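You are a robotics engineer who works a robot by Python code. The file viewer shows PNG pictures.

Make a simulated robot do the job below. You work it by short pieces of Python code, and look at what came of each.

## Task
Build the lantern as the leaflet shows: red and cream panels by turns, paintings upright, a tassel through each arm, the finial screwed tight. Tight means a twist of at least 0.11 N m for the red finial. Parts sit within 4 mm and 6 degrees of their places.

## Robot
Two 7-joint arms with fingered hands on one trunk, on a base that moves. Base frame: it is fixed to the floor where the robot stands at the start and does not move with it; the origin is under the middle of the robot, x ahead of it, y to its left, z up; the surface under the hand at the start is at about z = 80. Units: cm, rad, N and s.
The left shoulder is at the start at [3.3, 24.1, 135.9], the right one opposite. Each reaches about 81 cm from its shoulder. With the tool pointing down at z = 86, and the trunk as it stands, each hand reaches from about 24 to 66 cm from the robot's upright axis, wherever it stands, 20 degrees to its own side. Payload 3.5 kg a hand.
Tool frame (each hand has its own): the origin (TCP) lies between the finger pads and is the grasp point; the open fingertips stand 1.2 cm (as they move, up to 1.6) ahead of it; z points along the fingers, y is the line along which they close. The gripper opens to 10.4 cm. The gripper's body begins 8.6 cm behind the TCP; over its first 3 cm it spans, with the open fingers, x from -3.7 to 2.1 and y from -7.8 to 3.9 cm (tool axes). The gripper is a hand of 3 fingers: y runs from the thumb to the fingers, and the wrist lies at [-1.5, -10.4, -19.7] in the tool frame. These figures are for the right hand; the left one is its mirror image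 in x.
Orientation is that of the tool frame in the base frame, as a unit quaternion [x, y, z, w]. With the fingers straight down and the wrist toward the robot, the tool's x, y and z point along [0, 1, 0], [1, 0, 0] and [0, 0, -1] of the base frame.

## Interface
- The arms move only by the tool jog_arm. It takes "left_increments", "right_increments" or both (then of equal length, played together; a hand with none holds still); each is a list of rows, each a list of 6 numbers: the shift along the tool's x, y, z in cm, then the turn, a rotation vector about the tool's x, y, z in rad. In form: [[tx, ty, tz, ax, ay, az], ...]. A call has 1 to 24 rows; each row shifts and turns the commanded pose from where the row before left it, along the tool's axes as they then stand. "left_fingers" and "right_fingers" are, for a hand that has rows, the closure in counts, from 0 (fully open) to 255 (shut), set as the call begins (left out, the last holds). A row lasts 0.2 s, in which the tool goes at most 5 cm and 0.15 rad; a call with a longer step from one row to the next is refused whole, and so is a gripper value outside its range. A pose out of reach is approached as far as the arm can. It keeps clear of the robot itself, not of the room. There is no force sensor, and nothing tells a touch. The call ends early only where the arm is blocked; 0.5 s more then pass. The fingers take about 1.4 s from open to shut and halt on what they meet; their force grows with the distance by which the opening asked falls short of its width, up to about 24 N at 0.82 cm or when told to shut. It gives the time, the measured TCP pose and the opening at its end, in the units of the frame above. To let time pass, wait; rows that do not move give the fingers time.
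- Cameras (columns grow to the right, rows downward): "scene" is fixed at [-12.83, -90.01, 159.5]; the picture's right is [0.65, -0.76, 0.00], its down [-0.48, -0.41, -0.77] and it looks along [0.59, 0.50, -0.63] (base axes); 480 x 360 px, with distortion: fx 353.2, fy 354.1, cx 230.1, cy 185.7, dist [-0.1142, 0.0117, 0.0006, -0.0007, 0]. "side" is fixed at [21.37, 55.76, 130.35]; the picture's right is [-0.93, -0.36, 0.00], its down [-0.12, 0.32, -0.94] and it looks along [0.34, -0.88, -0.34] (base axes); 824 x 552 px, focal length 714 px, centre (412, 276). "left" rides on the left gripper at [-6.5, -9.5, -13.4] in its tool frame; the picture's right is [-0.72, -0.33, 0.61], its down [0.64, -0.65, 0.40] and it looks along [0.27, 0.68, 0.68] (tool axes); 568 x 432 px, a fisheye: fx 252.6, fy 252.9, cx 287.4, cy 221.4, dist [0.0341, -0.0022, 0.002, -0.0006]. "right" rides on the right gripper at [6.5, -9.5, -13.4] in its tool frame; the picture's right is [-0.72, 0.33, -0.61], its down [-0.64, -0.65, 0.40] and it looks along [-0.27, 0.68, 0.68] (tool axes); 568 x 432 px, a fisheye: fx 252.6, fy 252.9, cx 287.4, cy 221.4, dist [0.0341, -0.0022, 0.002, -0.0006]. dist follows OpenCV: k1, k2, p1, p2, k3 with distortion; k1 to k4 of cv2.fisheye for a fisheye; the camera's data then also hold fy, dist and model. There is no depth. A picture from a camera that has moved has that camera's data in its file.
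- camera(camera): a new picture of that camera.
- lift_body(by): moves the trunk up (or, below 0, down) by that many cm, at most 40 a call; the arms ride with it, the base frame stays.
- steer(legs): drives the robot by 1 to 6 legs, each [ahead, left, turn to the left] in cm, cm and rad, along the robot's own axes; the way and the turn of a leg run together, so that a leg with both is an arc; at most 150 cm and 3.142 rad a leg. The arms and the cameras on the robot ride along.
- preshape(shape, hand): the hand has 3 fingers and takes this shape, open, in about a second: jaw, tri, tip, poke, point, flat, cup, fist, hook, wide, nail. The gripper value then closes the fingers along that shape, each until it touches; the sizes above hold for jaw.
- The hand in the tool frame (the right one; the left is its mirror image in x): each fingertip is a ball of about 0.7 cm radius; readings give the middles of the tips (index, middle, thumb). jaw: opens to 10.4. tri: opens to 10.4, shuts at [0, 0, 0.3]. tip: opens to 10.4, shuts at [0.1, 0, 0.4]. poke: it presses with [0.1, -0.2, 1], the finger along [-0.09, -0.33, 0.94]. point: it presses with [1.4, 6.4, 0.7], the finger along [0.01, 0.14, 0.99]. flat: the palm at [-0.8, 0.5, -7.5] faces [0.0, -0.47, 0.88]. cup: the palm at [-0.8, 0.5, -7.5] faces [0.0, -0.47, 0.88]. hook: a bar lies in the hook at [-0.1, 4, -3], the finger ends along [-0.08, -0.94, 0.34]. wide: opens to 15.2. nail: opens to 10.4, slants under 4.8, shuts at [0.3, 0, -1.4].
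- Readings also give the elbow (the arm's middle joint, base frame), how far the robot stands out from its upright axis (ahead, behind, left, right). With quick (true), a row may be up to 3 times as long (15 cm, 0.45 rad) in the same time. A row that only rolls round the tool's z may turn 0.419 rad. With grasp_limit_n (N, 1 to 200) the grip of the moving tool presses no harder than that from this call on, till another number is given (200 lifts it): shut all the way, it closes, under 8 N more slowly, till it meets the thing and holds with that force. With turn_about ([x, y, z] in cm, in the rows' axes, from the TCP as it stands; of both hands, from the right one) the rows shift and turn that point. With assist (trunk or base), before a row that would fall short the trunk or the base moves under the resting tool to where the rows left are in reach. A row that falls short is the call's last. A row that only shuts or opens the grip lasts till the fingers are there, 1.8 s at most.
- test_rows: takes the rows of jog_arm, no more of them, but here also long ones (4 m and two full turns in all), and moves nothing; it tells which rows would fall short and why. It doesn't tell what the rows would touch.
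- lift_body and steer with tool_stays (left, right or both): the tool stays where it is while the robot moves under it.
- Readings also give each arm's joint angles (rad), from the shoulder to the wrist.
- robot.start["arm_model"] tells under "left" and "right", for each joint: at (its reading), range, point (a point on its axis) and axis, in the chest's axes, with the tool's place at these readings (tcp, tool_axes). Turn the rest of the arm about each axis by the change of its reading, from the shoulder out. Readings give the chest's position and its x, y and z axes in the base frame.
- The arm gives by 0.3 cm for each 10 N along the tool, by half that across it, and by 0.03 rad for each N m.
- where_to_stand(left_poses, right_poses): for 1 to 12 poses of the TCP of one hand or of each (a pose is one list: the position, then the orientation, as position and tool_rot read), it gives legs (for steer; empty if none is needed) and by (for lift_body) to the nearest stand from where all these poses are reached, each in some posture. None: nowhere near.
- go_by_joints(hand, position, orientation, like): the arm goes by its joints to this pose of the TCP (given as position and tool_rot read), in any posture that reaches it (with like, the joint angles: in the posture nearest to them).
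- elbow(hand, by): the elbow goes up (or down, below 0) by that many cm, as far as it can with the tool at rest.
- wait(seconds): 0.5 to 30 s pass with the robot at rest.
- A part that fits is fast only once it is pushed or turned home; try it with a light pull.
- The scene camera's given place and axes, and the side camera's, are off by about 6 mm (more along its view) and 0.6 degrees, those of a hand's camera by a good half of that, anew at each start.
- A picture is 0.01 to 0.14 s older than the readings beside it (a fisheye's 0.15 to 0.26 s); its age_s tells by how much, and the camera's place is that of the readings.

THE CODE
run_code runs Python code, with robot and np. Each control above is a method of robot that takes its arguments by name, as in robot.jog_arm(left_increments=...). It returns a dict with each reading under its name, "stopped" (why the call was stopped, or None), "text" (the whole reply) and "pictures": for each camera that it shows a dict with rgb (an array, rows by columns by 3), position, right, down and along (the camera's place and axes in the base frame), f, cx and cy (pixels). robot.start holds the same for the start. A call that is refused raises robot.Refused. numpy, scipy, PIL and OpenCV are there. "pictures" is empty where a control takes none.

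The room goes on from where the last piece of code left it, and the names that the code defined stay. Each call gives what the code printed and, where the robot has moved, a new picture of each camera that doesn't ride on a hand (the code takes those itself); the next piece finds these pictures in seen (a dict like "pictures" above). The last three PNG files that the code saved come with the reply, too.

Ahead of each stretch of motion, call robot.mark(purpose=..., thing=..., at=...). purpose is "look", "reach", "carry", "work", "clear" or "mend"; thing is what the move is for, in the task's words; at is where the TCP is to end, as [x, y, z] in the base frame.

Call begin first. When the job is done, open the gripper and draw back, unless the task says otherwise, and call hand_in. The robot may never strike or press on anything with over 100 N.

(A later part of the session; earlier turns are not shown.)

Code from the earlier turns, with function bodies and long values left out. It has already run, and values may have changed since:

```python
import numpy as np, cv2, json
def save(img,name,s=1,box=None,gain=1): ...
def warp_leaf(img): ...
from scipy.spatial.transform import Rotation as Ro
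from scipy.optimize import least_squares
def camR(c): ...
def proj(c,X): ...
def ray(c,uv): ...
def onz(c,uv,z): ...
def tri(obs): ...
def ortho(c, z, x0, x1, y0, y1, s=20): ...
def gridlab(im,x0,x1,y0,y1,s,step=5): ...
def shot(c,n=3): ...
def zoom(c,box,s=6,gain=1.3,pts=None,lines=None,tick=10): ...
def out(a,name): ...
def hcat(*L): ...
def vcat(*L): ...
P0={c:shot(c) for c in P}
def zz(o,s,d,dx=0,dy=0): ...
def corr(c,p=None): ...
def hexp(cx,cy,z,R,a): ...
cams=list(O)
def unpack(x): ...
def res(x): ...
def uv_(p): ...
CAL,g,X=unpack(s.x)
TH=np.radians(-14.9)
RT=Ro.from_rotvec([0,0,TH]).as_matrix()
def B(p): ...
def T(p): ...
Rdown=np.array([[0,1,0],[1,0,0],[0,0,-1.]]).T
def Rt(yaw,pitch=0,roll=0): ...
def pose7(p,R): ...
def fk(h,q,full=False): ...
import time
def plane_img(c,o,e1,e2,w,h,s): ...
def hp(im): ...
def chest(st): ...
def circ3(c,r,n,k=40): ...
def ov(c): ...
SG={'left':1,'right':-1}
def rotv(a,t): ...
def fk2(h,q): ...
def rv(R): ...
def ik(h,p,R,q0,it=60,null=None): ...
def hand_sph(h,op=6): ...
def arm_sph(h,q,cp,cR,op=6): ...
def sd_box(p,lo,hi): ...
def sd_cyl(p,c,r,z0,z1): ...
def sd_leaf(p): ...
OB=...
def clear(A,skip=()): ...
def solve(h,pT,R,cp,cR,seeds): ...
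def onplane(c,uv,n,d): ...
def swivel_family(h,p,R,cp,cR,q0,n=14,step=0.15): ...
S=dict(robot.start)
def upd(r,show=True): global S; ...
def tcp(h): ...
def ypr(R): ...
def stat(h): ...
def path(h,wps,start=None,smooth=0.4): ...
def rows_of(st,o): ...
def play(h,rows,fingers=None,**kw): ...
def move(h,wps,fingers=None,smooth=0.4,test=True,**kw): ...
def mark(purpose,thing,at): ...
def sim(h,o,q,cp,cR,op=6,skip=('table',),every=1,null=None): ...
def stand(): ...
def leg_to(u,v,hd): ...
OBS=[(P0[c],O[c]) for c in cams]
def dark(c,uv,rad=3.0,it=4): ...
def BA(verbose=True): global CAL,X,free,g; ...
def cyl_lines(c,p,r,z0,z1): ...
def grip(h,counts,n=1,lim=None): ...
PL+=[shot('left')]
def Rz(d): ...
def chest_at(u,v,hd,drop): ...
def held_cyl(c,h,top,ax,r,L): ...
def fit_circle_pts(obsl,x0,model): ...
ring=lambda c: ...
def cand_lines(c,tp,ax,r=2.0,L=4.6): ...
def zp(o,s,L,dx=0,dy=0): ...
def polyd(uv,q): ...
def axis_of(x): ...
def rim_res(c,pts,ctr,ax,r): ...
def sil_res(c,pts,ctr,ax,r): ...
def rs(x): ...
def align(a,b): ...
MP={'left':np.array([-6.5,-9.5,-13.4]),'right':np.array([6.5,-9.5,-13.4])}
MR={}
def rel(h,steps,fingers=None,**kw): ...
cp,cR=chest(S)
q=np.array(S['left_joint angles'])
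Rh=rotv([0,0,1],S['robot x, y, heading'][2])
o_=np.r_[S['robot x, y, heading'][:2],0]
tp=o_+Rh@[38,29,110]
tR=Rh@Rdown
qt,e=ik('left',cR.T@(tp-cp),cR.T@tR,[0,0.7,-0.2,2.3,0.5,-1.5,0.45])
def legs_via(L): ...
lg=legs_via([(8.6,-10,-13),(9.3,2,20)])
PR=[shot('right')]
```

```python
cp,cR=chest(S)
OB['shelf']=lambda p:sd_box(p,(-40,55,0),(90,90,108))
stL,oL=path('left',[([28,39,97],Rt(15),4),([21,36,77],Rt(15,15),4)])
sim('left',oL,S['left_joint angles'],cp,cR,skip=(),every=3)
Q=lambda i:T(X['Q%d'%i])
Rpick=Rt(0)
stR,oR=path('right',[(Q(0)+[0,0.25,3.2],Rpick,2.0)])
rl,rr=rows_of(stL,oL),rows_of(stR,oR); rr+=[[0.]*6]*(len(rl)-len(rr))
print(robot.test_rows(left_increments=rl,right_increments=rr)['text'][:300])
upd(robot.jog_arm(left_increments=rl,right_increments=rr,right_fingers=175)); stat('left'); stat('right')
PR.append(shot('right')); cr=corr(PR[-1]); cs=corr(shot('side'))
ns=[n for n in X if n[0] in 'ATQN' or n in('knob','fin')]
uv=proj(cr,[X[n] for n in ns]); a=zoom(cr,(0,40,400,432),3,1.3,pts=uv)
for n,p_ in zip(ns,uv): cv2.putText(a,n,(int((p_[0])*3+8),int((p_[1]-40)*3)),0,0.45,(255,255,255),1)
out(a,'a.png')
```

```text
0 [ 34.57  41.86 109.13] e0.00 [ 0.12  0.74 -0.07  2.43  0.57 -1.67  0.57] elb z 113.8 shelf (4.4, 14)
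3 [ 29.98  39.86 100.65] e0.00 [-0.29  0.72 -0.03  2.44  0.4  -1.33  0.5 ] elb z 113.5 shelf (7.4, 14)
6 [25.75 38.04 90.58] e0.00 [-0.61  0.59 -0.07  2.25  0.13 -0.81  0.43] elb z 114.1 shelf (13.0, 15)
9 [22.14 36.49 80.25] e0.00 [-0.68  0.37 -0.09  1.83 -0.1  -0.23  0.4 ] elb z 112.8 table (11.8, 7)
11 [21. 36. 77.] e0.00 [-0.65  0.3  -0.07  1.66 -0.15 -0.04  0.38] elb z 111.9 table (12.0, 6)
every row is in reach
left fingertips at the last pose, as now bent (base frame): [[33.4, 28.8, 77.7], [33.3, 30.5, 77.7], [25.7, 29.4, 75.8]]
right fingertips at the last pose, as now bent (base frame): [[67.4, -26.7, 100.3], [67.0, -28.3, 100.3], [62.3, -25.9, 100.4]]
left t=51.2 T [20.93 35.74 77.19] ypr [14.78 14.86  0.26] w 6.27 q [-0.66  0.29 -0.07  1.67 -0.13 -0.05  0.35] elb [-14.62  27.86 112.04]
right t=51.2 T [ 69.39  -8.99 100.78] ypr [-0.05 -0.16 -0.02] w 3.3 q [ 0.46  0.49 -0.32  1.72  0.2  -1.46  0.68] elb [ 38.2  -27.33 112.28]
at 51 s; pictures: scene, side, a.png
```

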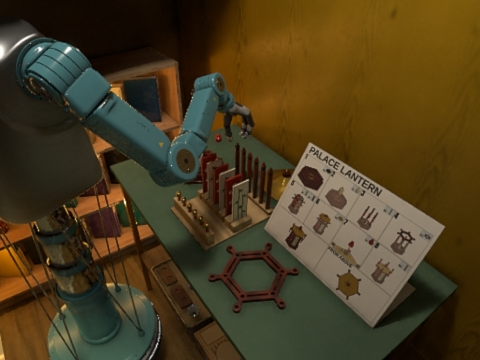

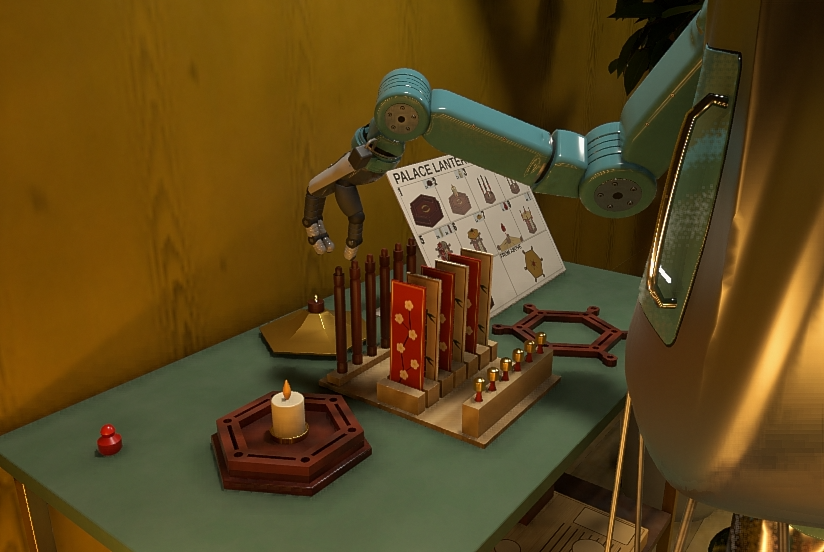

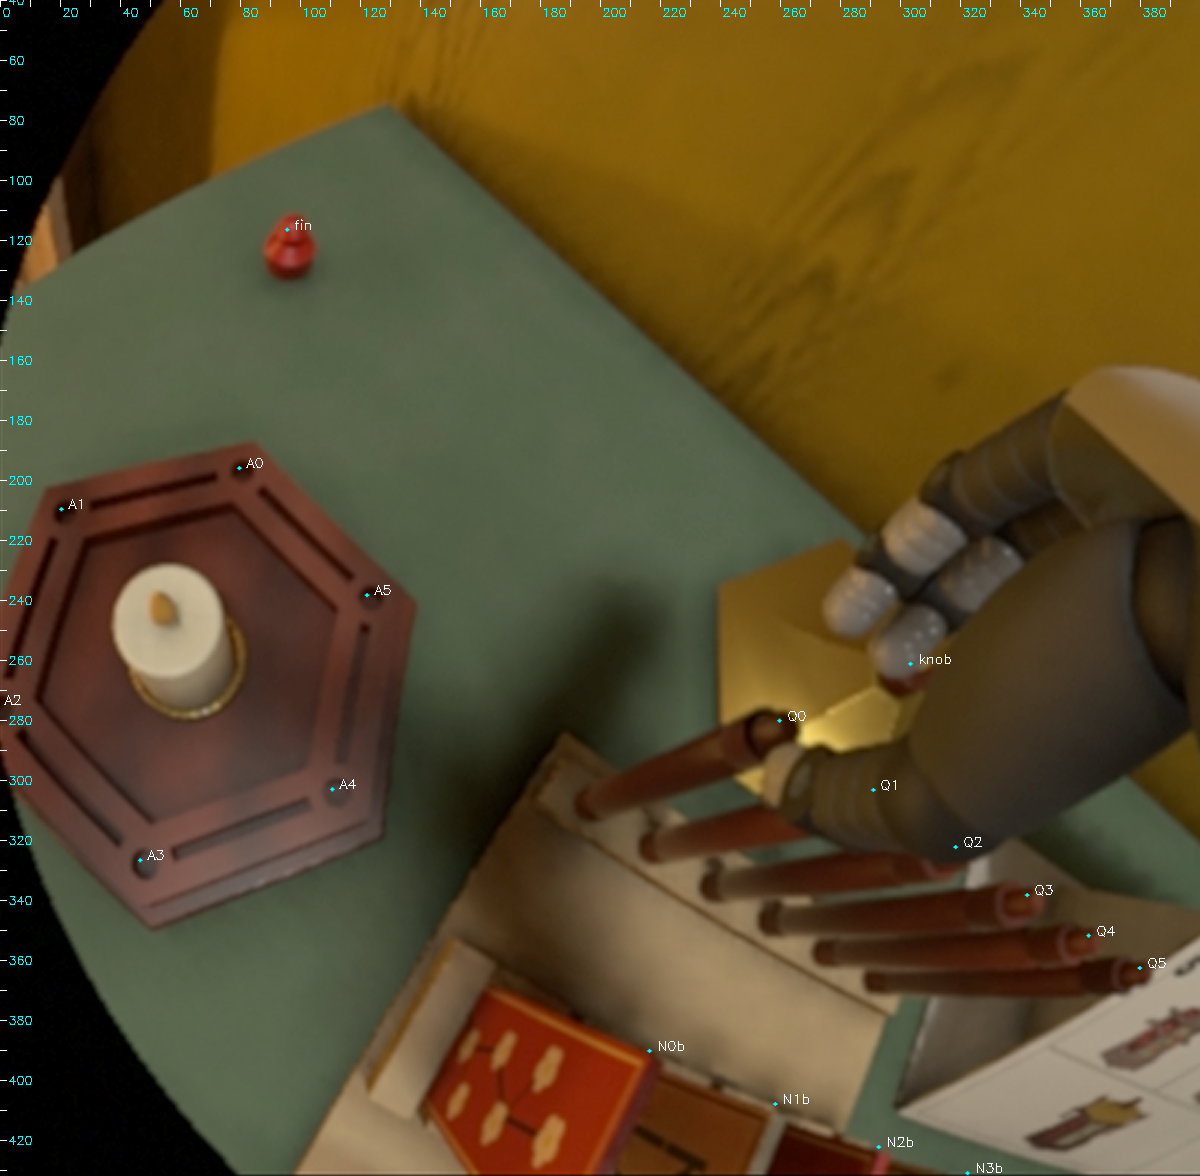

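```python
from scipy.ndimage import map_coordinates, gaussian_filter1d
def chan(c,w):
    key=('ch',)+tuple(w)
    if key not in c: c[key]=c['rgb'].astype(np.float32)@np.float32(w)
    return c[key]
def find_edges(c,Pw,Nw,w=(1,0,0),half=3.0,pol=1,eps=0.02):
    """edge points near the projections of Pw, searched along the projected Nw; pol=1: brighter toward +N"""
    uv=proj(c,Pw); n=proj(c,Pw+eps*Nw)-uv
    if getattr(find_edges,'tan',None) is not None:
        t=proj(c,Pw+eps*find_edges.tan)-uv; t/=np.linalg.norm(t,axis=1)[:,None]+1e-12; n=n-(n*t).sum(1)[:,None]*t
    n/=np.linalg.norm(n,axis=1)[:,None]+1e-12
    s=np.arange(-half-1.5,half+1.51,0.25); Qp=uv[:,None]+s[None,:,None]*n[:,None]
    pr=map_coordinates(chan(c,w),[Qp[...,1],Qp[...,0]],order=1,mode='nearest')
    d=gaussian_filter1d(pr,2.4,axis=1,order=1)*4; d=np.abs(d) if pol==0 else d*pol
    k=d[:,6:-6].argmax(1)+6; i=np.arange(len(k)); a,b,cc=d[i,k-1],d[i,k],d[i,k+1]
    off=s[k]+0.25*np.clip(0.5*(a-cc)/(a-2*b+cc-1e-9),-1,1)
    H,W=c['rgb'].shape[:2]
    ok=(b>=a)&(b>=cc)&(uv[:,0]>4)&(uv[:,0]<W-5)&(uv[:,1]>4)&(uv[:,1]<H-5)
    return uv+off[:,None]*n,n,b*ok
def fe(c,Pw,Nw,Tw,**k):
    find_edges.tan=Tw
    try: return find_edges(c,Pw,Nw,**k)
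    finally: find_edges.tan=None
def ring_model(Rh,rh,sl,sw,ap,nh=12,ns=7):
    """edge points of holes and slots in the part's frame (hole 0 on +x); N points from the dark into the wood"""
    Pp=[];Nn=[];I=[]
    for k in range(6):
        a=k*np.pi/3; t=np.arange(nh)*2*np.pi/nh; n=np.c_[np.cos(t),np.sin(t),0*t]
        Pp.append(Rh*np.array([np.cos(a),np.sin(a),0])+rh*n); Nn.append(n); I+=[k]*nh
        a+=np.pi/6; e=np.array([np.cos(a),np.sin(a),0]); t=np.array([-e[1],e[0],0])
        for sg in (1,-1):
            Pp.append(e*(ap+sg*sw/2)+np.linspace(-sl/2+.4,sl/2-.4,ns)[:,None]*t); Nn.append(np.tile(sg*e,(ns,1))); I+=[6+k]*ns
            Pp.append([e*ap+sg*t*sl/2]); Nn.append([sg*t]); I+=[12+k]
    Nn=np.vstack(Nn); return np.vstack(Pp),Nn,np.cross([0,0,1],Nn),np.array(I)
def pose_of(b): return B(b[:3]),RT@Rz(b[3])
BP=np.r_[T(g[:3]),np.degrees(g[4]-TH)]; BD=np.array([7.88,0.6,5.7,0.45,6.82])
def base_edges(c,half=3.0,thr=3.0,skip=(),bp=None,bd=None):
    p,R=pose_of(BP if bp is None else bp); Pm,Nm,Tm,I=ring_model(*(BD if bd is None else bd))
    e,n,b=fe(c,Pm@R.T+p,Nm@R.T,Tm@R.T,half=half,w=(1,0,0))
    # the colour just outside must be red wood
    q=e+1.5*n; col=np.stack([map_coordinates(c['rgb'][...,k].astype(float),[q[:,1],q[:,0]],order=1,mode='nearest') for k in range(3)],1)
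    ok=(b>thr)&(col[:,0]>1.3*col[:,1])&~np.isin(I,skip)
    return np.where(ok)[0],e[ok],n[ok]
SGP=np.array([.1,.1,.1,.003,.003,.003])
def localize(c,skip=(),show=False):
    """refine a hand picture's pose against the base"""
    c0=corr(c); x=np.zeros(6); p,R=pose_of(BP); Pw=ring_model(*BD)[0]@R.T+p
    for half in (4,2.5,1.5):
        idx,e,n=base_edges(corr(c0,x),half,skip=skip)
        f=lambda x:np.r_[((proj(corr(c0,x),Pw[idx])-e)*n).sum(1)/0.4,x/SGP]
        s=least_squares(f,x,loss='cauchy',x_scale=SGP); x=s.x
    c1=corr(c0,x); r=s.fun[:-6]*0.4
    if show: print('loc',len(idx),'med %.2f'%np.median(np.abs(r)),x[:3],np.degrees(x[3:]))
    c1['edges']=e; c1['dx']=x
    return c1
print([ (i,T(c['position'])) for i,c in enumerate(PL)])
pics=[PL[8],PL[9],PR[0],PR[1],P0['left']]
LC=[localize(c,show=True) for c in pics]
out(hcat(*[zoom(c,bx,4,1.4,pts=c['edges']) for c,bx in ((LC[0],(240,210,460,410)),(LC[3],(0,180,150,350)))]),'a.png')
```

```text
[(0, array([ 38.26, -51.96, 135.98])), (1, array([  8.43, -59.12, 116.95])), (2, array([ 74.66, -11.12, 139.82])), (3, array([ -9.84, -55.87, 116.91])), (4, array([ 74.77, -10.99, 117.86])), (5, array([ 79.72, -30.92, 100.25])), (6, array([ 79.93, -33.43,  94.57])), (7, array([ 79.92, -33.42,  94.6 ])), (8, array([ 50.61,  11.23, 100.4 ])), (9, array([ 47.99,  10.53, 109.87])), (10, array([ 28.37,  32.73, 123.42]))]
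loc 125 med 0.46 [ 0.01 -0.05 -0.02] [ 0.12 -0.05  0.05]
loc 156 med 0.39 [ 0.28 -0.02  0.05] [0.06 0.02 0.13]
loc 168 med 0.34 [ 0.    0.02 -0.03] [-0.03  0.03 -0.04]
loc 154 med 0.32 [-0.08 -0.02  0.27] [-0.   -0.5   0.21]
loc 168 med 0.35 [ 0.02  0.03 -0.01] [-0.06  0.05 -0.  ]
at 51 s; pictures: a.png
```

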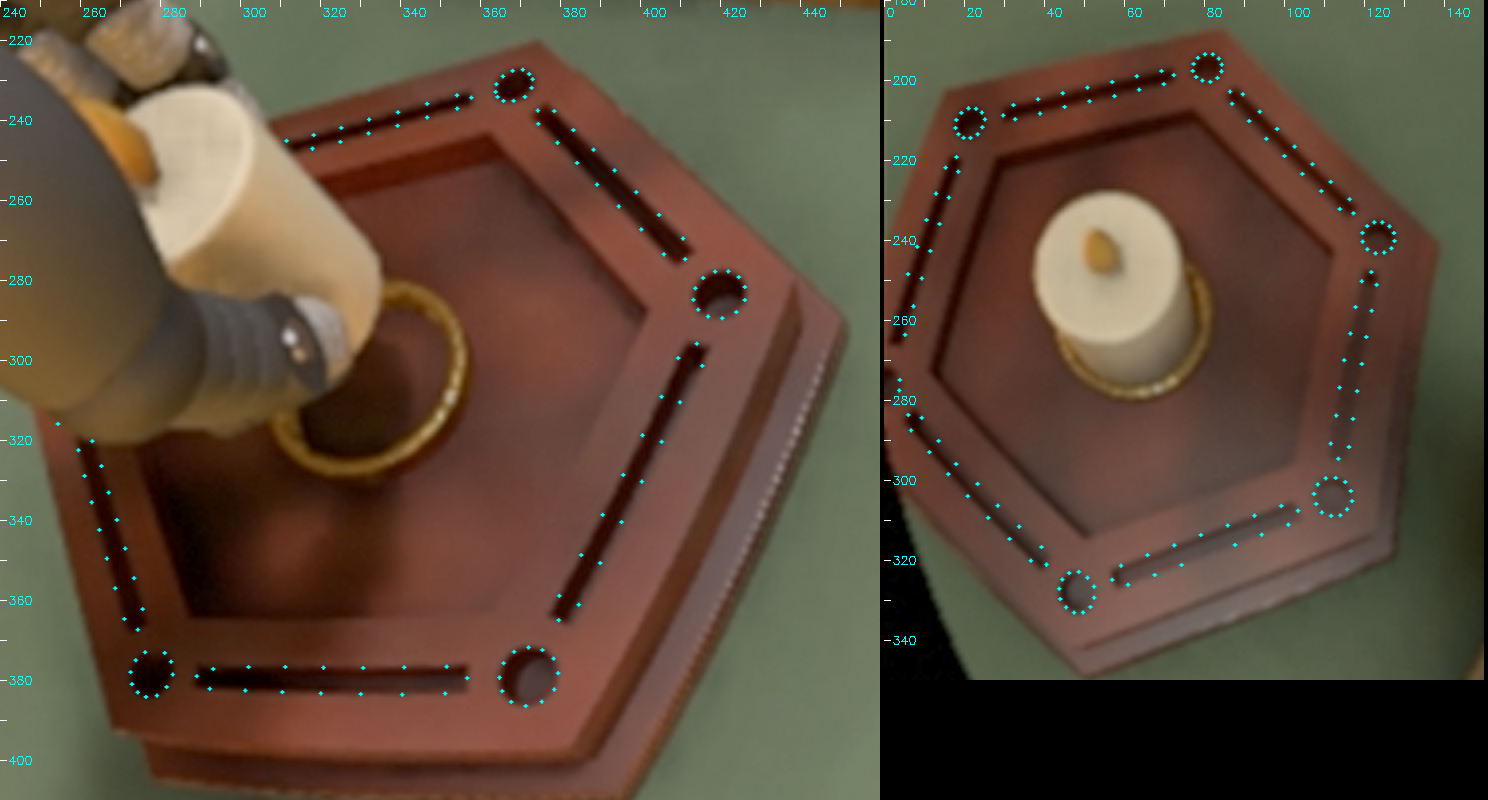

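```python
from scipy.sparse import lil_matrix
OBS.append((PR[1],zz((0,40),3,dict(Q0=(781,724),Q3=(1026,902),Q4=(1087,943),Q5=(1139,975),N0b=(655,1054)))))
OBS.append((PR[0],{}))
EO={}
def edge_obs(i):
    c=OBS[i][0]; c1=localize(c) if c['name'] in SG else corr(c)
    idx,e,n=base_edges(c1,1.8,4); 
    if len(idx)>30: EO[i]=(idx,e,n)
for i,(c,o) in enumerate(OBS):
    if c['name']!='scene' and (any(k[0]=='A' for k in o) or c is PR[0] or c is PR[1]): edge_obs(i)
print({i:len(v[0]) for i,v in EO.items()})
FP=np.r_[T(g[5:8]),np.degrees(g[8]-TH)]; RG=g[9]
def hexT(b,R_): 
    t=np.radians(b[3])+np.arange(6)*np.pi/3; return B(np.c_[b[0]+R_*np.cos(t),b[1]+R_*np.sin(t),np.full(6,b[2])])
def BA(verbose=True):
    global CAL,X,BP,BD,FP,RG,PE
    cnt={}
    for c,o in OBS:
        for n in o: cnt.setdefault(n,[]).append((corr(c),o[n]))
    free=[n for n in cnt if not (n[0] in 'AFG' and len(n)==2) and len(cnt[n])>1]
    hp_=[i for i,(c,o) in enumerate(OBS) if c['name'] in SG]; nb=38+3*len(free)
    def unp(x):
        cal={c:x[6*i:6*i+6] for i,c in enumerate(cams)}; X={n:x[38+3*i:41+3*i] for i,n in enumerate(free)}
        for L,H in (('A',hexT(x[24:28],x[28])),('F',hexT(x[33:37],x[28])),('G',hexT(x[33:37],x[37]))):
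            for i in range(6): X[L+str(i)]=H[i]
        return cal,X
    def res(x):
        cal,X=unp(x); r=[]; p_,R_=pose_of(x[24:28]); Pw=ring_model(*x[28:33])[0]@R_.T+p_
        for i,(c,o) in enumerate(OBS):
            ns=[n for n in o if n in X and not (i in EO and n[0]=='A')]; p=cal[c['name']]
            if i in hp_:
                e=x[nb+6*hp_.index(i):][:6]; p=p+e; r.append(e/np.array([.08,.08,.08,.002,.002,.002]))
            cc=corr(c,p)
            if ns:
                w=np.array([1/0.3 if n[0] in 'AFG' else 1/0.6 for n in ns]); r.append(((proj(cc,[X[n] for n in ns])-[o[n] for n in ns])*w[:,None]).ravel())
            if i in EO:
                idx,e,n=EO[i]; r.append(((proj(cc,Pw[idx])-e)*n).sum(1)/0.7)
        for c in cams: r.append(cal[c]/((1 if c in('scene','side') else 0.55)*np.array([.5,.5,.8,.008,.008,.008])))
        for L,s_ in (('T',''),('Q',''),('N','f'),('N','b')):
            z=np.array([X[L+str(i)+s_][2] for i in range(6)]); r.append((z-z.mean())/0.03)
        return np.concatenate(r)
    x0=np.r_[np.concatenate([CAL[c] for c in cams]),BP,BD,FP,RG,np.concatenate([X[n] if n in X else tri(cnt[n])[0] for n in free]),np.zeros(6*len(hp_))]
    s=least_squares(res,x0,loss='soft_l1',x_scale='jac',max_nfev=25); x=s.x; CAL,X=unp(x); BP,BD,FP,RG=x[24:28],x[28:33],x[33:37],x[37]
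    PE={i:x[nb+6*k:][:6] for k,i in enumerate(hp_)}
    if verbose:
        print('cost',s.cost,len(s.fun)-len(x0))
        for c in cams: print(c,CAL[c][:3],np.degrees(CAL[c][3:]))
        print('base',BP,np.round(BD,3).tolist(),'frame',FP,RG)
        for i in hp_: print(i,OBS[i][0]['name'],PE[i][:3],np.degrees(PE[i][3:]))
t0=time.time(); BA(); print(time.time()-t0)
for n in ('candle','knob','Q0','Q1','Q2','Q3','Q4','Q5','T0','T5','fin'): print(n,T(X[n]))
```

```text
{0: 168, 1: 151, 2: 168, 7: 125, 8: 157, 9: 154, 10: 168}
cost 139.90715604045926 1395
left [-0.21  0.11 -0.5 ] [-0.15 -0.03 -0.02]
right [0.   0.3  0.08] [ 0.21 -0.18  0.06]
side [-0.25  0.33 -0.32] [-0.01  0.1  -0.05]
scene [-0.16 -0.15  0.41] [0.59 0.21 0.37]
base [63.42  7.24 82.99 28.82] [7.879, 0.499, 5.66, 0.499, 6.824] frame [ 50.12 -44.31  80.76  30.02] 11.429507365689933
0 left [ 0.01  0.07 -0.03] [-0.11  0.02 -0.02]
1 right [-0.01  0.    0.05] [ 0.01 -0.03  0.07]
4 left [-0.04  0.02  0.  ] [-0.02 -0.04  0.08]
5 left [ 0.03  0.01 -0.02] [-0.01 -0.02 -0.04]
6 right [ 0.    0.03 -0.03] [ 0.04 -0.03  0.  ]
7 left [-0.16 -0.07  0.01] [ 0.05 -0.05 -0.08]
8 left [ 0.08 -0.01  0.03] [0.05 0.09 0.06]
9 right [-0.06 -0.08  0.  ] [ 0.05 -0.02 -0.06]
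10 right [ 0.07  0.06 -0.02] [-0.07  0.04  0.01]
14.22121810913086
candle [ 88.52 -43.58  84.42]
knob [ 83.81 -19.3   85.84]
Q0 [69.44 -9.36 97.52]
Q1 [ 69.43 -12.83  97.51]
Q2 [ 69.43 -16.21  97.51]
Q3 [ 69.43 -19.6   97.51]
Q4 [ 69.41 -23.03  97.51]
Q5 [ 69.42 -26.4   97.52]
T0 [46.38 -9.37 86.82]
T5 [ 46.36 -26.52  86.81]
fin [81.01 20.66 82.44]
at 51 s; pictures: none, as the robot has not moved
```

```python
def unroll(c,top,ax,L=18.5,W=1.6,s=60,pre=0.8):
    d=top-c['position']; e=np.cross(ax,d); e/=np.linalg.norm(e)
    return plane_img(c,top+ax*pre-e*W,-ax,e,L,2*W,s)
up=np.array([0,0,1.])
cs=corr(shot('side',6)); c8=corr(PL[8],CAL['left']+PE[7]); c9=corr(PR[1],CAL['right']+PE[9])
ims=[]
for c,i in ((cs,0),(cs,1),(c8,0),(c8,1)):
    a=unroll(c,X['Q%d'%i],up,s=80); a=(255*(a/255.)**(1/1.5)).astype(np.uint8).copy()
    for k in range(18):
        x=int((0.8+k)*80); cv2.line(a,(x,0),(x,30),(0,255,255),1); cv2.putText(a,str(k),(x+2,25),0,0.5,(0,255,255),1)
    for r_ in (-.7,-.4,0,.4,.7):
        for k in range(0,1480,40): cv2.line(a,(k,int((1.6+r_)*80)),(k+4,int((1.6+r_)*80)),(0,255,255),1)
    ims.append(a)
out(vcat(*ims),'a.png')
print('rail',T(onz(c8,zp((200,0),3,[(440,573),(483,579)]),81.4)),T(onz(cs,zp((250,230),4,[(308,573),(353,592)]),81.4)))
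print(tri([(c8,zp((200,0),3,[(483,579)])[0]),(cs,zp((250,230),4,[(353,592)])[0])]))
```

```text
rail [[70.46 -7.64 81.4 ]
 [68.05 -7.35 81.4 ]] [[70.9  -7.77 81.4 ]
 [68.61 -7.65 81.4 ]]
(array([ 63.3 , -23.29,  82.48]), [array([-0.8,  0.4]), array([ 0.7, -0. ])])
at 51 s; pictures: a.png
```

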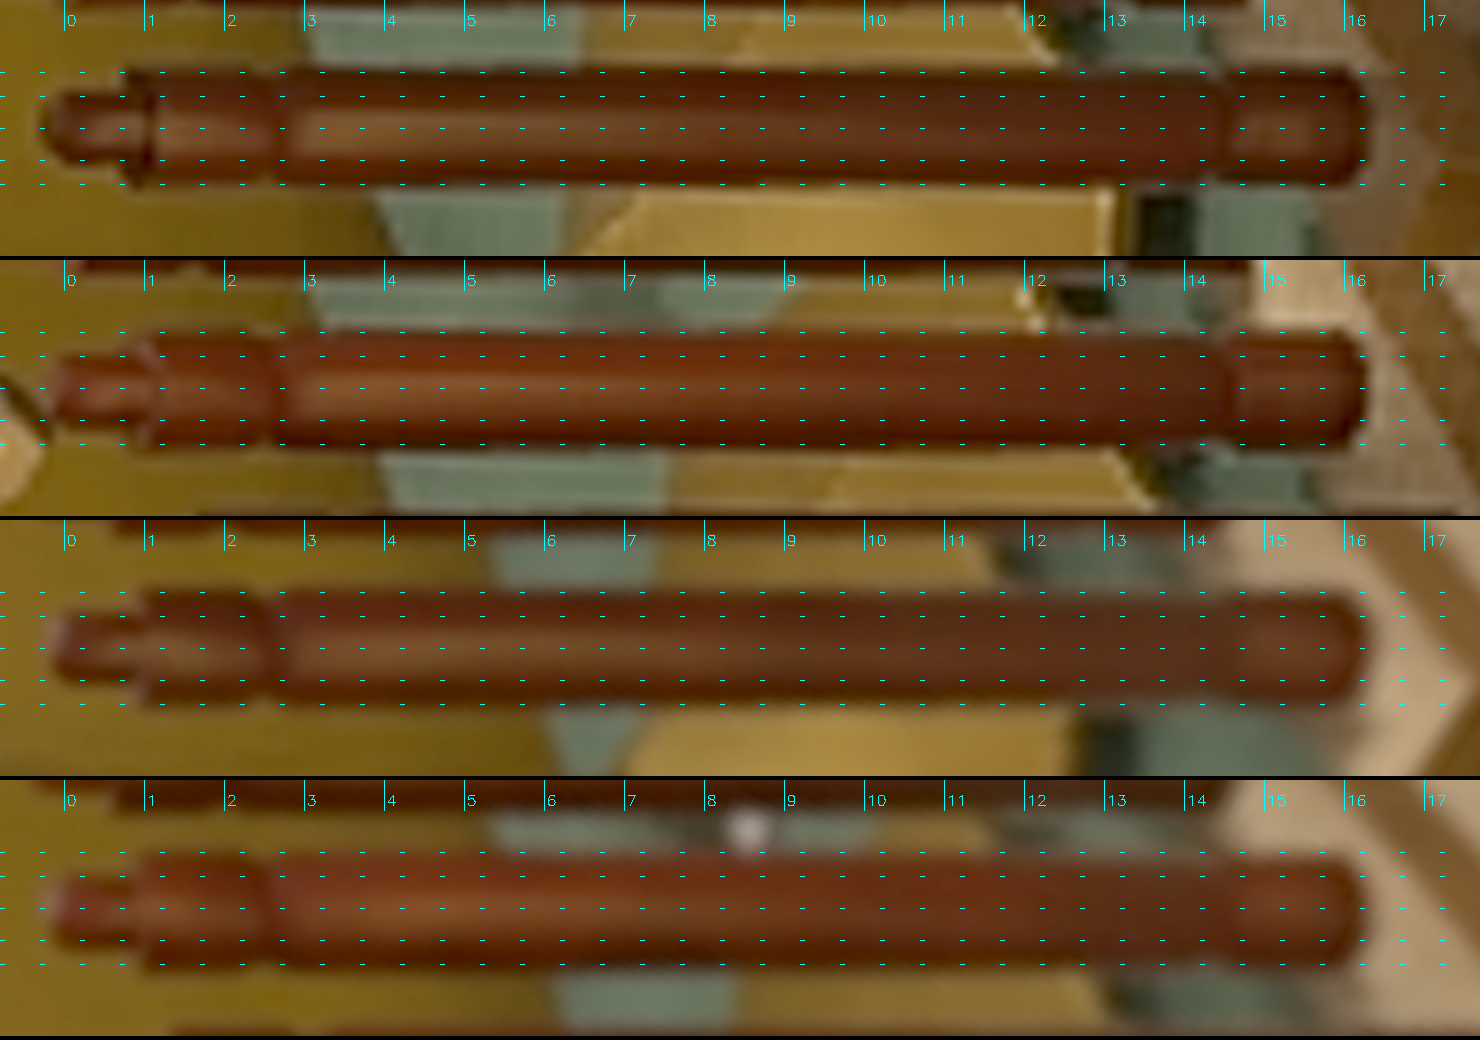

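```python
M=(MR['right']+np.diag([-1,1,1])@MR['left']@np.diag([-1,1,1]))/2; u_,s_,vt=np.linalg.svd(M); MR['right']=u_@vt; MR['left']=np.diag([-1,1,1])@MR['right']@np.diag([-1,1,1])
def tool_from_cam(c,h=None):
    h=h or c['name']; Rm=MR[h]@Ro.from_rotvec(CAL[h][3:]).as_matrix(); pm=MP[h]+MR[h]@CAL[h][:3]
    R=camR(c)@Rm.T; return c['position']-R@pm,R
E={h:tcp(h) for h in SG}
def blend(a,b,k,kr=None):
    kr=k if kr is None else kr
    return a[0]+k*(b[0]-a[0]),a[1]@Ro.from_rotvec(kr*rv(a[1].T@b[1])).as_matrix()
def go(h,wps,fingers=None,smooth=0.4,k=None,test=True,quiet=False,**kw):
    st,o=path(h,wps,start=E[h],smooth=smooth); rows=rows_of(st,o)
    if test and len(rows)<=24:
        t=robot.test_rows(**{h+'_increments':rows})['text']
        if 'fall short' in t: print('NOT MOVED',t); raise RuntimeError('short')
    r=play(h,rows,fingers,**kw); m=tcp(h); pred=o[-1]
    L=sum(np.linalg.norm(x[:3])+15*np.linalg.norm(x[3:]) for x in rows)
    if k is None: k=float(np.clip(L/40,0.05,0.5))
    if r.get('stopped'): E[h]=m; stat(h); raise RuntimeError('stopped')
    E[h]=blend(pred,m,k)
    if not quiet: print(h,'t=%.1f'%S['clock'],'aim',T(pred[0]),'read-aim',T(m[0]-pred[0]),np.degrees(T(rv(m[1]@pred[1].T))),'w',S[h+'_gripper_width'],'q',np.array(S[h+'_joint angles']),'elb',T(S[h+'_elbow']))
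    return r
def ET(h='right'): return T(E[h][0])
def look(h='right',k=0.8,skip=(),show=True):
    c=localize(shot(h),skip=skip,show=show); m=tool_from_cam(c)
    if show: print('  vision-E',T(m[0]-E[h][0]),np.degrees(T(rv(m[1]@E[h][1].T))),'read-vision',T(tcp(h)[0]-m[0]))
    E[h]=blend(E[h],m,k); return c
PLEN=17.0
def post_lines(c,tip,ax):
    prof=[(0,.33),(.12,.45),(1,.45),(1,.75),(16,.75),(16,.45),(16.88,.45),(17,.33)]
    e=np.cross(ax,tip-c['position']); e/=np.linalg.norm(e); L=[]
    for sg in (1,-1):
        pts=np.array([tip+ax*s_+sg*e*r_ for s_,r_ in prof]); pts=np.vstack([np.linspace(pts[i],pts[i+1],8) for i in range(len(pts)-1)]); L.append(proj(c,pts))
    return L+[proj(c,circ3(tip,.33,ax)),proj(c,circ3(tip+ax,.75,ax)),proj(c,circ3(tip+ax*16,.75,ax)),proj(c,circ3(tip+ax*17,.33,ax))]
def post_edges(c,tip,ax,half,s0=1.3,s1=14,thr=5,n=36):
    ss=np.linspace(s0,s1,n); Cc=tip+ss[:,None]*ax; d=Cc-c['position']; d-=(d@ax)[:,None]*ax; D=np.linalg.norm(d,axis=1)[:,None]; d/=D; e=np.cross(ax,d); o=[]
    for sg in (1,-1):
        N=sg*e*np.sqrt(1-(0.75/D)**2)-d*0.75/D
        p_,n_,b=fe(c,Cc+0.75*N,N,np.tile(ax,(n,1)),w=(-0.3,1,0),half=half)
        o.append(p_[b>thr])
    return np.vstack(o)
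def fit_post(cs_,tip,ax,halves=(5,3,1.5),prior=None,show=True):
    """axis from the outlines in the given pictures; the tip keeps its height along the axis"""
    a=np.cross(ax,[0,1,0]); a/=np.linalg.norm(a); b=np.cross(ax,a); top0=tip+ax*15.2; x=np.zeros(4+len(cs_))
    def mk(x):
        tp=tip+x[0]*a+x[1]*b; hd=top0+x[2]*a+x[3]*b; A=(hd-tp)/np.linalg.norm(hd-tp); return hd-15.2*A,A
    for half in halves:
        ed=[post_edges(c,*mk(x),half) for c in cs_]
        def f(x):
            t,A=mk(x); return np.r_[np.concatenate([sil_res(c,e,t,A,0.75+x[4+j])/0.08 for j,(c,e) in enumerate(zip(cs_,ed)) if len(e)]),x[2:4]/(prior or 0.12),x[:2]/1.0,x[4:]/0.03]
        s=least_squares(f,x,loss='cauchy'); x=s.x
    cov=np.linalg.inv(s.jac.T@s.jac); t,A=mk(x)
    if show: print('  post tip',T(t),'tilt',np.degrees(T(A)[:2]),'n',[len(e) for e in ed],'shift',x,'sd',np.sqrt(np.diag(cov))[:2])
    return t,A,ed
def box_of(c,Pw,m=12):
    uv=proj(c,Pw); return np.r_[uv.min(0)-m,uv.max(0)+m]
def show_post(cs_,t,A,ed=None,extra=None,H=900):
    ims=[]
    for j,c in enumerate(cs_):
        bx=box_of(c,[t-A*1.5,t+A*17],20); s_=int(np.clip(min(H/(bx[3]-bx[1]),900/(bx[2]-bx[0])),2,7))
        ims.append(zoom(c,bx,s_,1.4,lines=post_lines(c,t,A)+(extra(c) if extra else [])))
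    return hcat(*ims)
E['right']=blend(E['right'],tool_from_cam(c9),0.7)
def post_grasp(i): return np.r_[Q(i)[:2]+[-0.1,0.2],96.2]
mark('reach','post',post_grasp(0))
go('right',[(post_grasp(0),Rpick,1.8)])
grip('right',255,lim=16)
cr=look(); cs=corr(shot('side'))
t,A,ed=fit_post([cr,cs],B(np.r_[Q(0)[:2],80.6]),up)
out(show_post([cr,cs],t,A),'a.png')
```

```text
right t=52.6 aim [69.34 -9.16 96.2 ] read-aim [-0.02  0.09  0.03] [-0.02  0.16 -0.05] w 3.3 q [ 0.4   0.47 -0.33  1.63  0.15 -1.32  0.69] elb [ 36.56 -27.11 111.18]
right t=54.1 width 0.95 [[0.64, 1.17, 0.37], [-1.09, 0.6, 0.23], [-0.02, -1.17, 0.21]]
loc 137 med 0.14 [-0.11 -0.17  0.14] [ 0.02 -0.12  0.09]
  vision-E [ 0.17  0.05 -0.1 ] [0.02 0.07 0.1 ] read-vision [-0.17  0.03  0.16]
  post tip [69.5  -9.39 80.6 ] tilt [-0.04  0.17] n [49, 71] shift [-0.06  0.04 -0.06 -0.01 -0.    0.  ] sd [0.09 0.14]
at 54 s; pictures: scene, side, a.png
```

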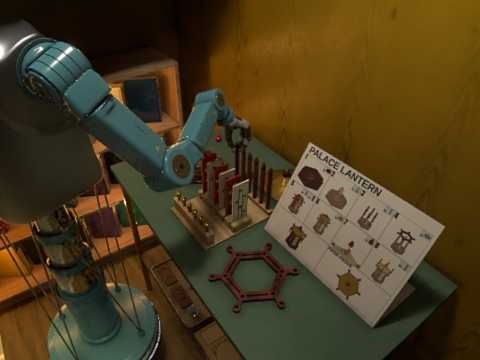

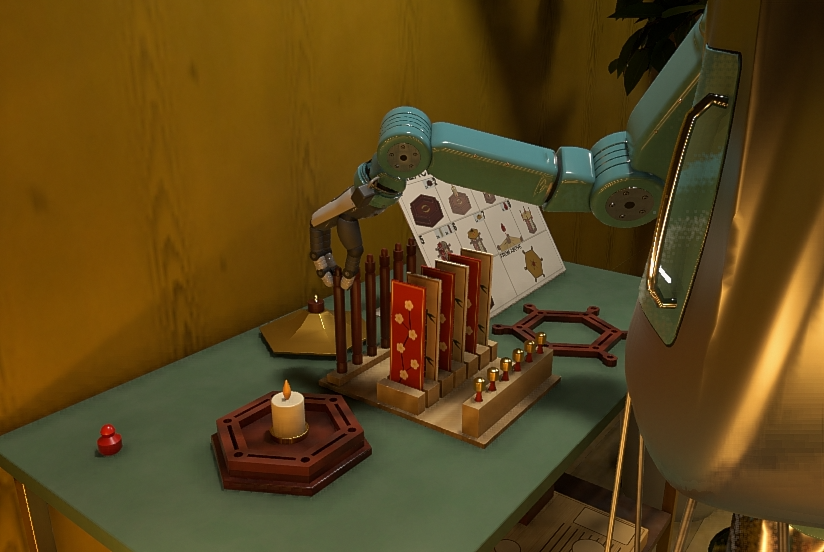

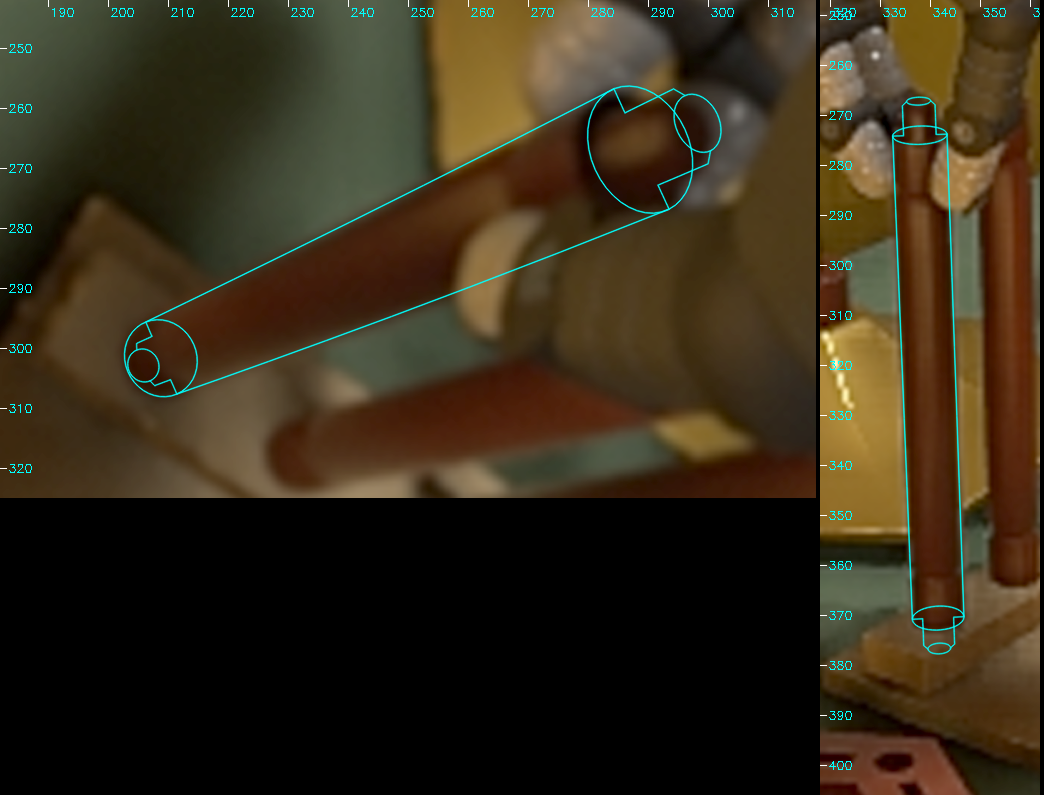

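```python
def tip_lines(c,h='right',pose=None,r=0.7):
    p,R=pose or E[h]; return [(proj(c,circ3(p+R@np.array(t_),r,p+R@np.array(t_)-c['position'])),(255,0,255)) for t_ in S[h+'_fingertips']]
p,R=E['right']; print('post in tool',R.T@(t+A*15.25-p))
out(hcat(zoom(cr,(240,230,325,310),9,1.4,lines=post_lines(cr,t,A)+tip_lines(cr,pose=tool_from_cam(cr))),zoom(cs,(305,235,365,300),11,1.4,lines=post_lines(cs,t,A)+tip_lines(cs))),'a.png')
```

```text
post in tool [-0.23  0.02  0.27]
at 54 s; pictures: a.png
```

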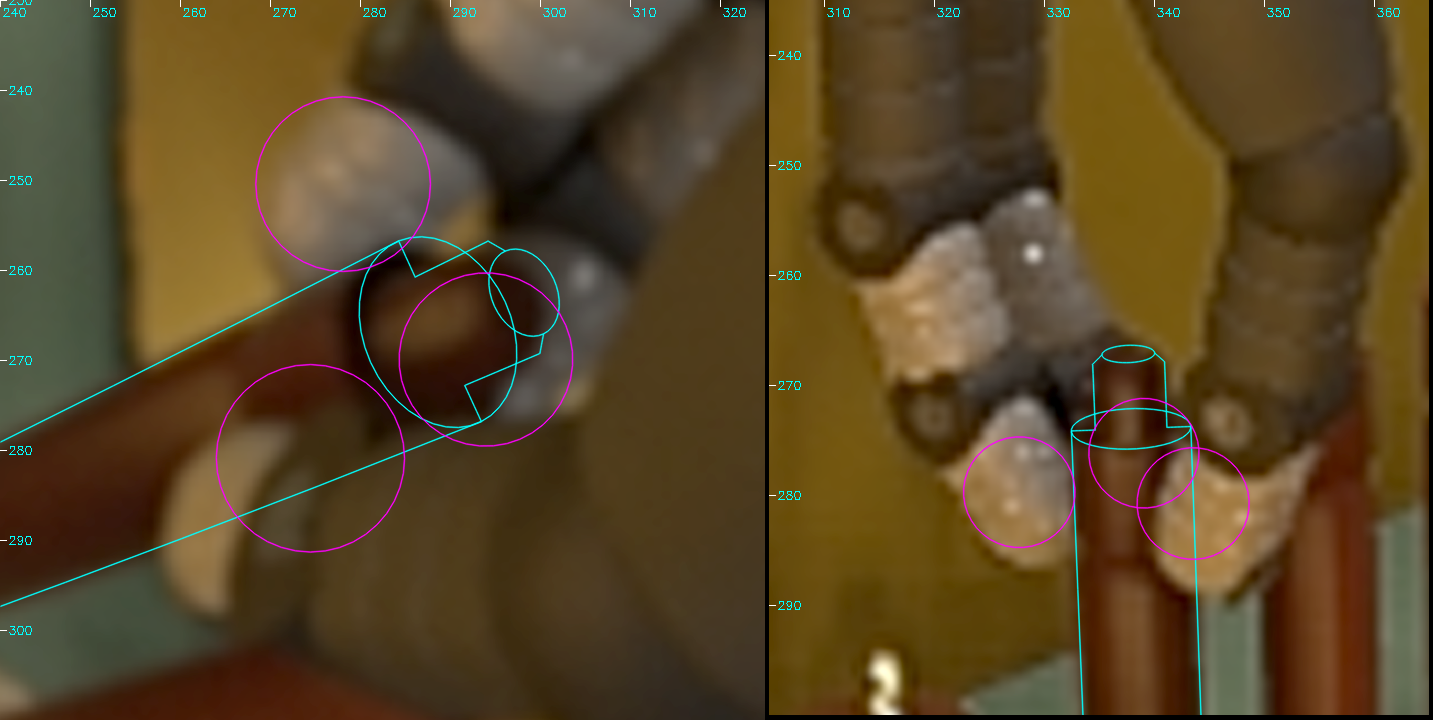

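```python
HOLE=lambda k:T(hexT(BP,BD[0])[k])
def set_held(t,A,pose=None):
    global HT,HA
    p,R=pose or E['right']; HT=R.T@(t-p); HA=R.T@A
def held(pose=None):
    p,R=pose or E['right']; return p+R@HT,R@HA
set_held(t,A,tool_from_cam(cr))
mark('carry','post',HOLE(1)+[0,0,14.6])
p0=ET()
go('right',[(p0+[0,0,1.6],None,1.0),(p0+[0,0.3,4.3],None,2),(p0+[0.3,5.0,4.5],None,3)])
print(S['right_fingertips'])
cr=look(); cs=corr(shot('side')); sc=corr(shot('scene'))
t,A=held(tool_from_cam(cr)); t0_,A0_=t,A
t,A,ed=fit_post([cr,cs],t,A,halves=(9,5,3,1.5))
out(show_post([cr,cs,sc],t,A),'a.png')
```

```text
right t=56.0 aim [ 69.78  -4.11 100.62] read-aim [-0.12 -0.1   0.25] [-0.03  0.09 -0.13] w 0.81 q [ 0.54  0.38 -0.39  1.65  0.11 -1.48  0.71] elb [ 39.06 -23.17 112.28]
[[0.58, 1.34, 0.38], [-1.2, 0.62, 0.38], [-0.02, -1.17, 0.21]]
loc 139 med 0.16 [ 0.02 -0.13  0.14] [ 0.13 -0.02 -0.  ]
  vision-E [ 0.03 -0.02 -0.08] [-0.06 -0.09 -0.02] read-vision [-0.13 -0.05  0.28]
  post tip [69.35 -4.29 85.1 ] tilt [ 2.07 -0.06] n [65, 70] shift [ 0.39 -0.27 -0.15 -0.05  0.01  0.  ] sd [0.08 0.11]
at 56 s; pictures: scene, side, a.png
```

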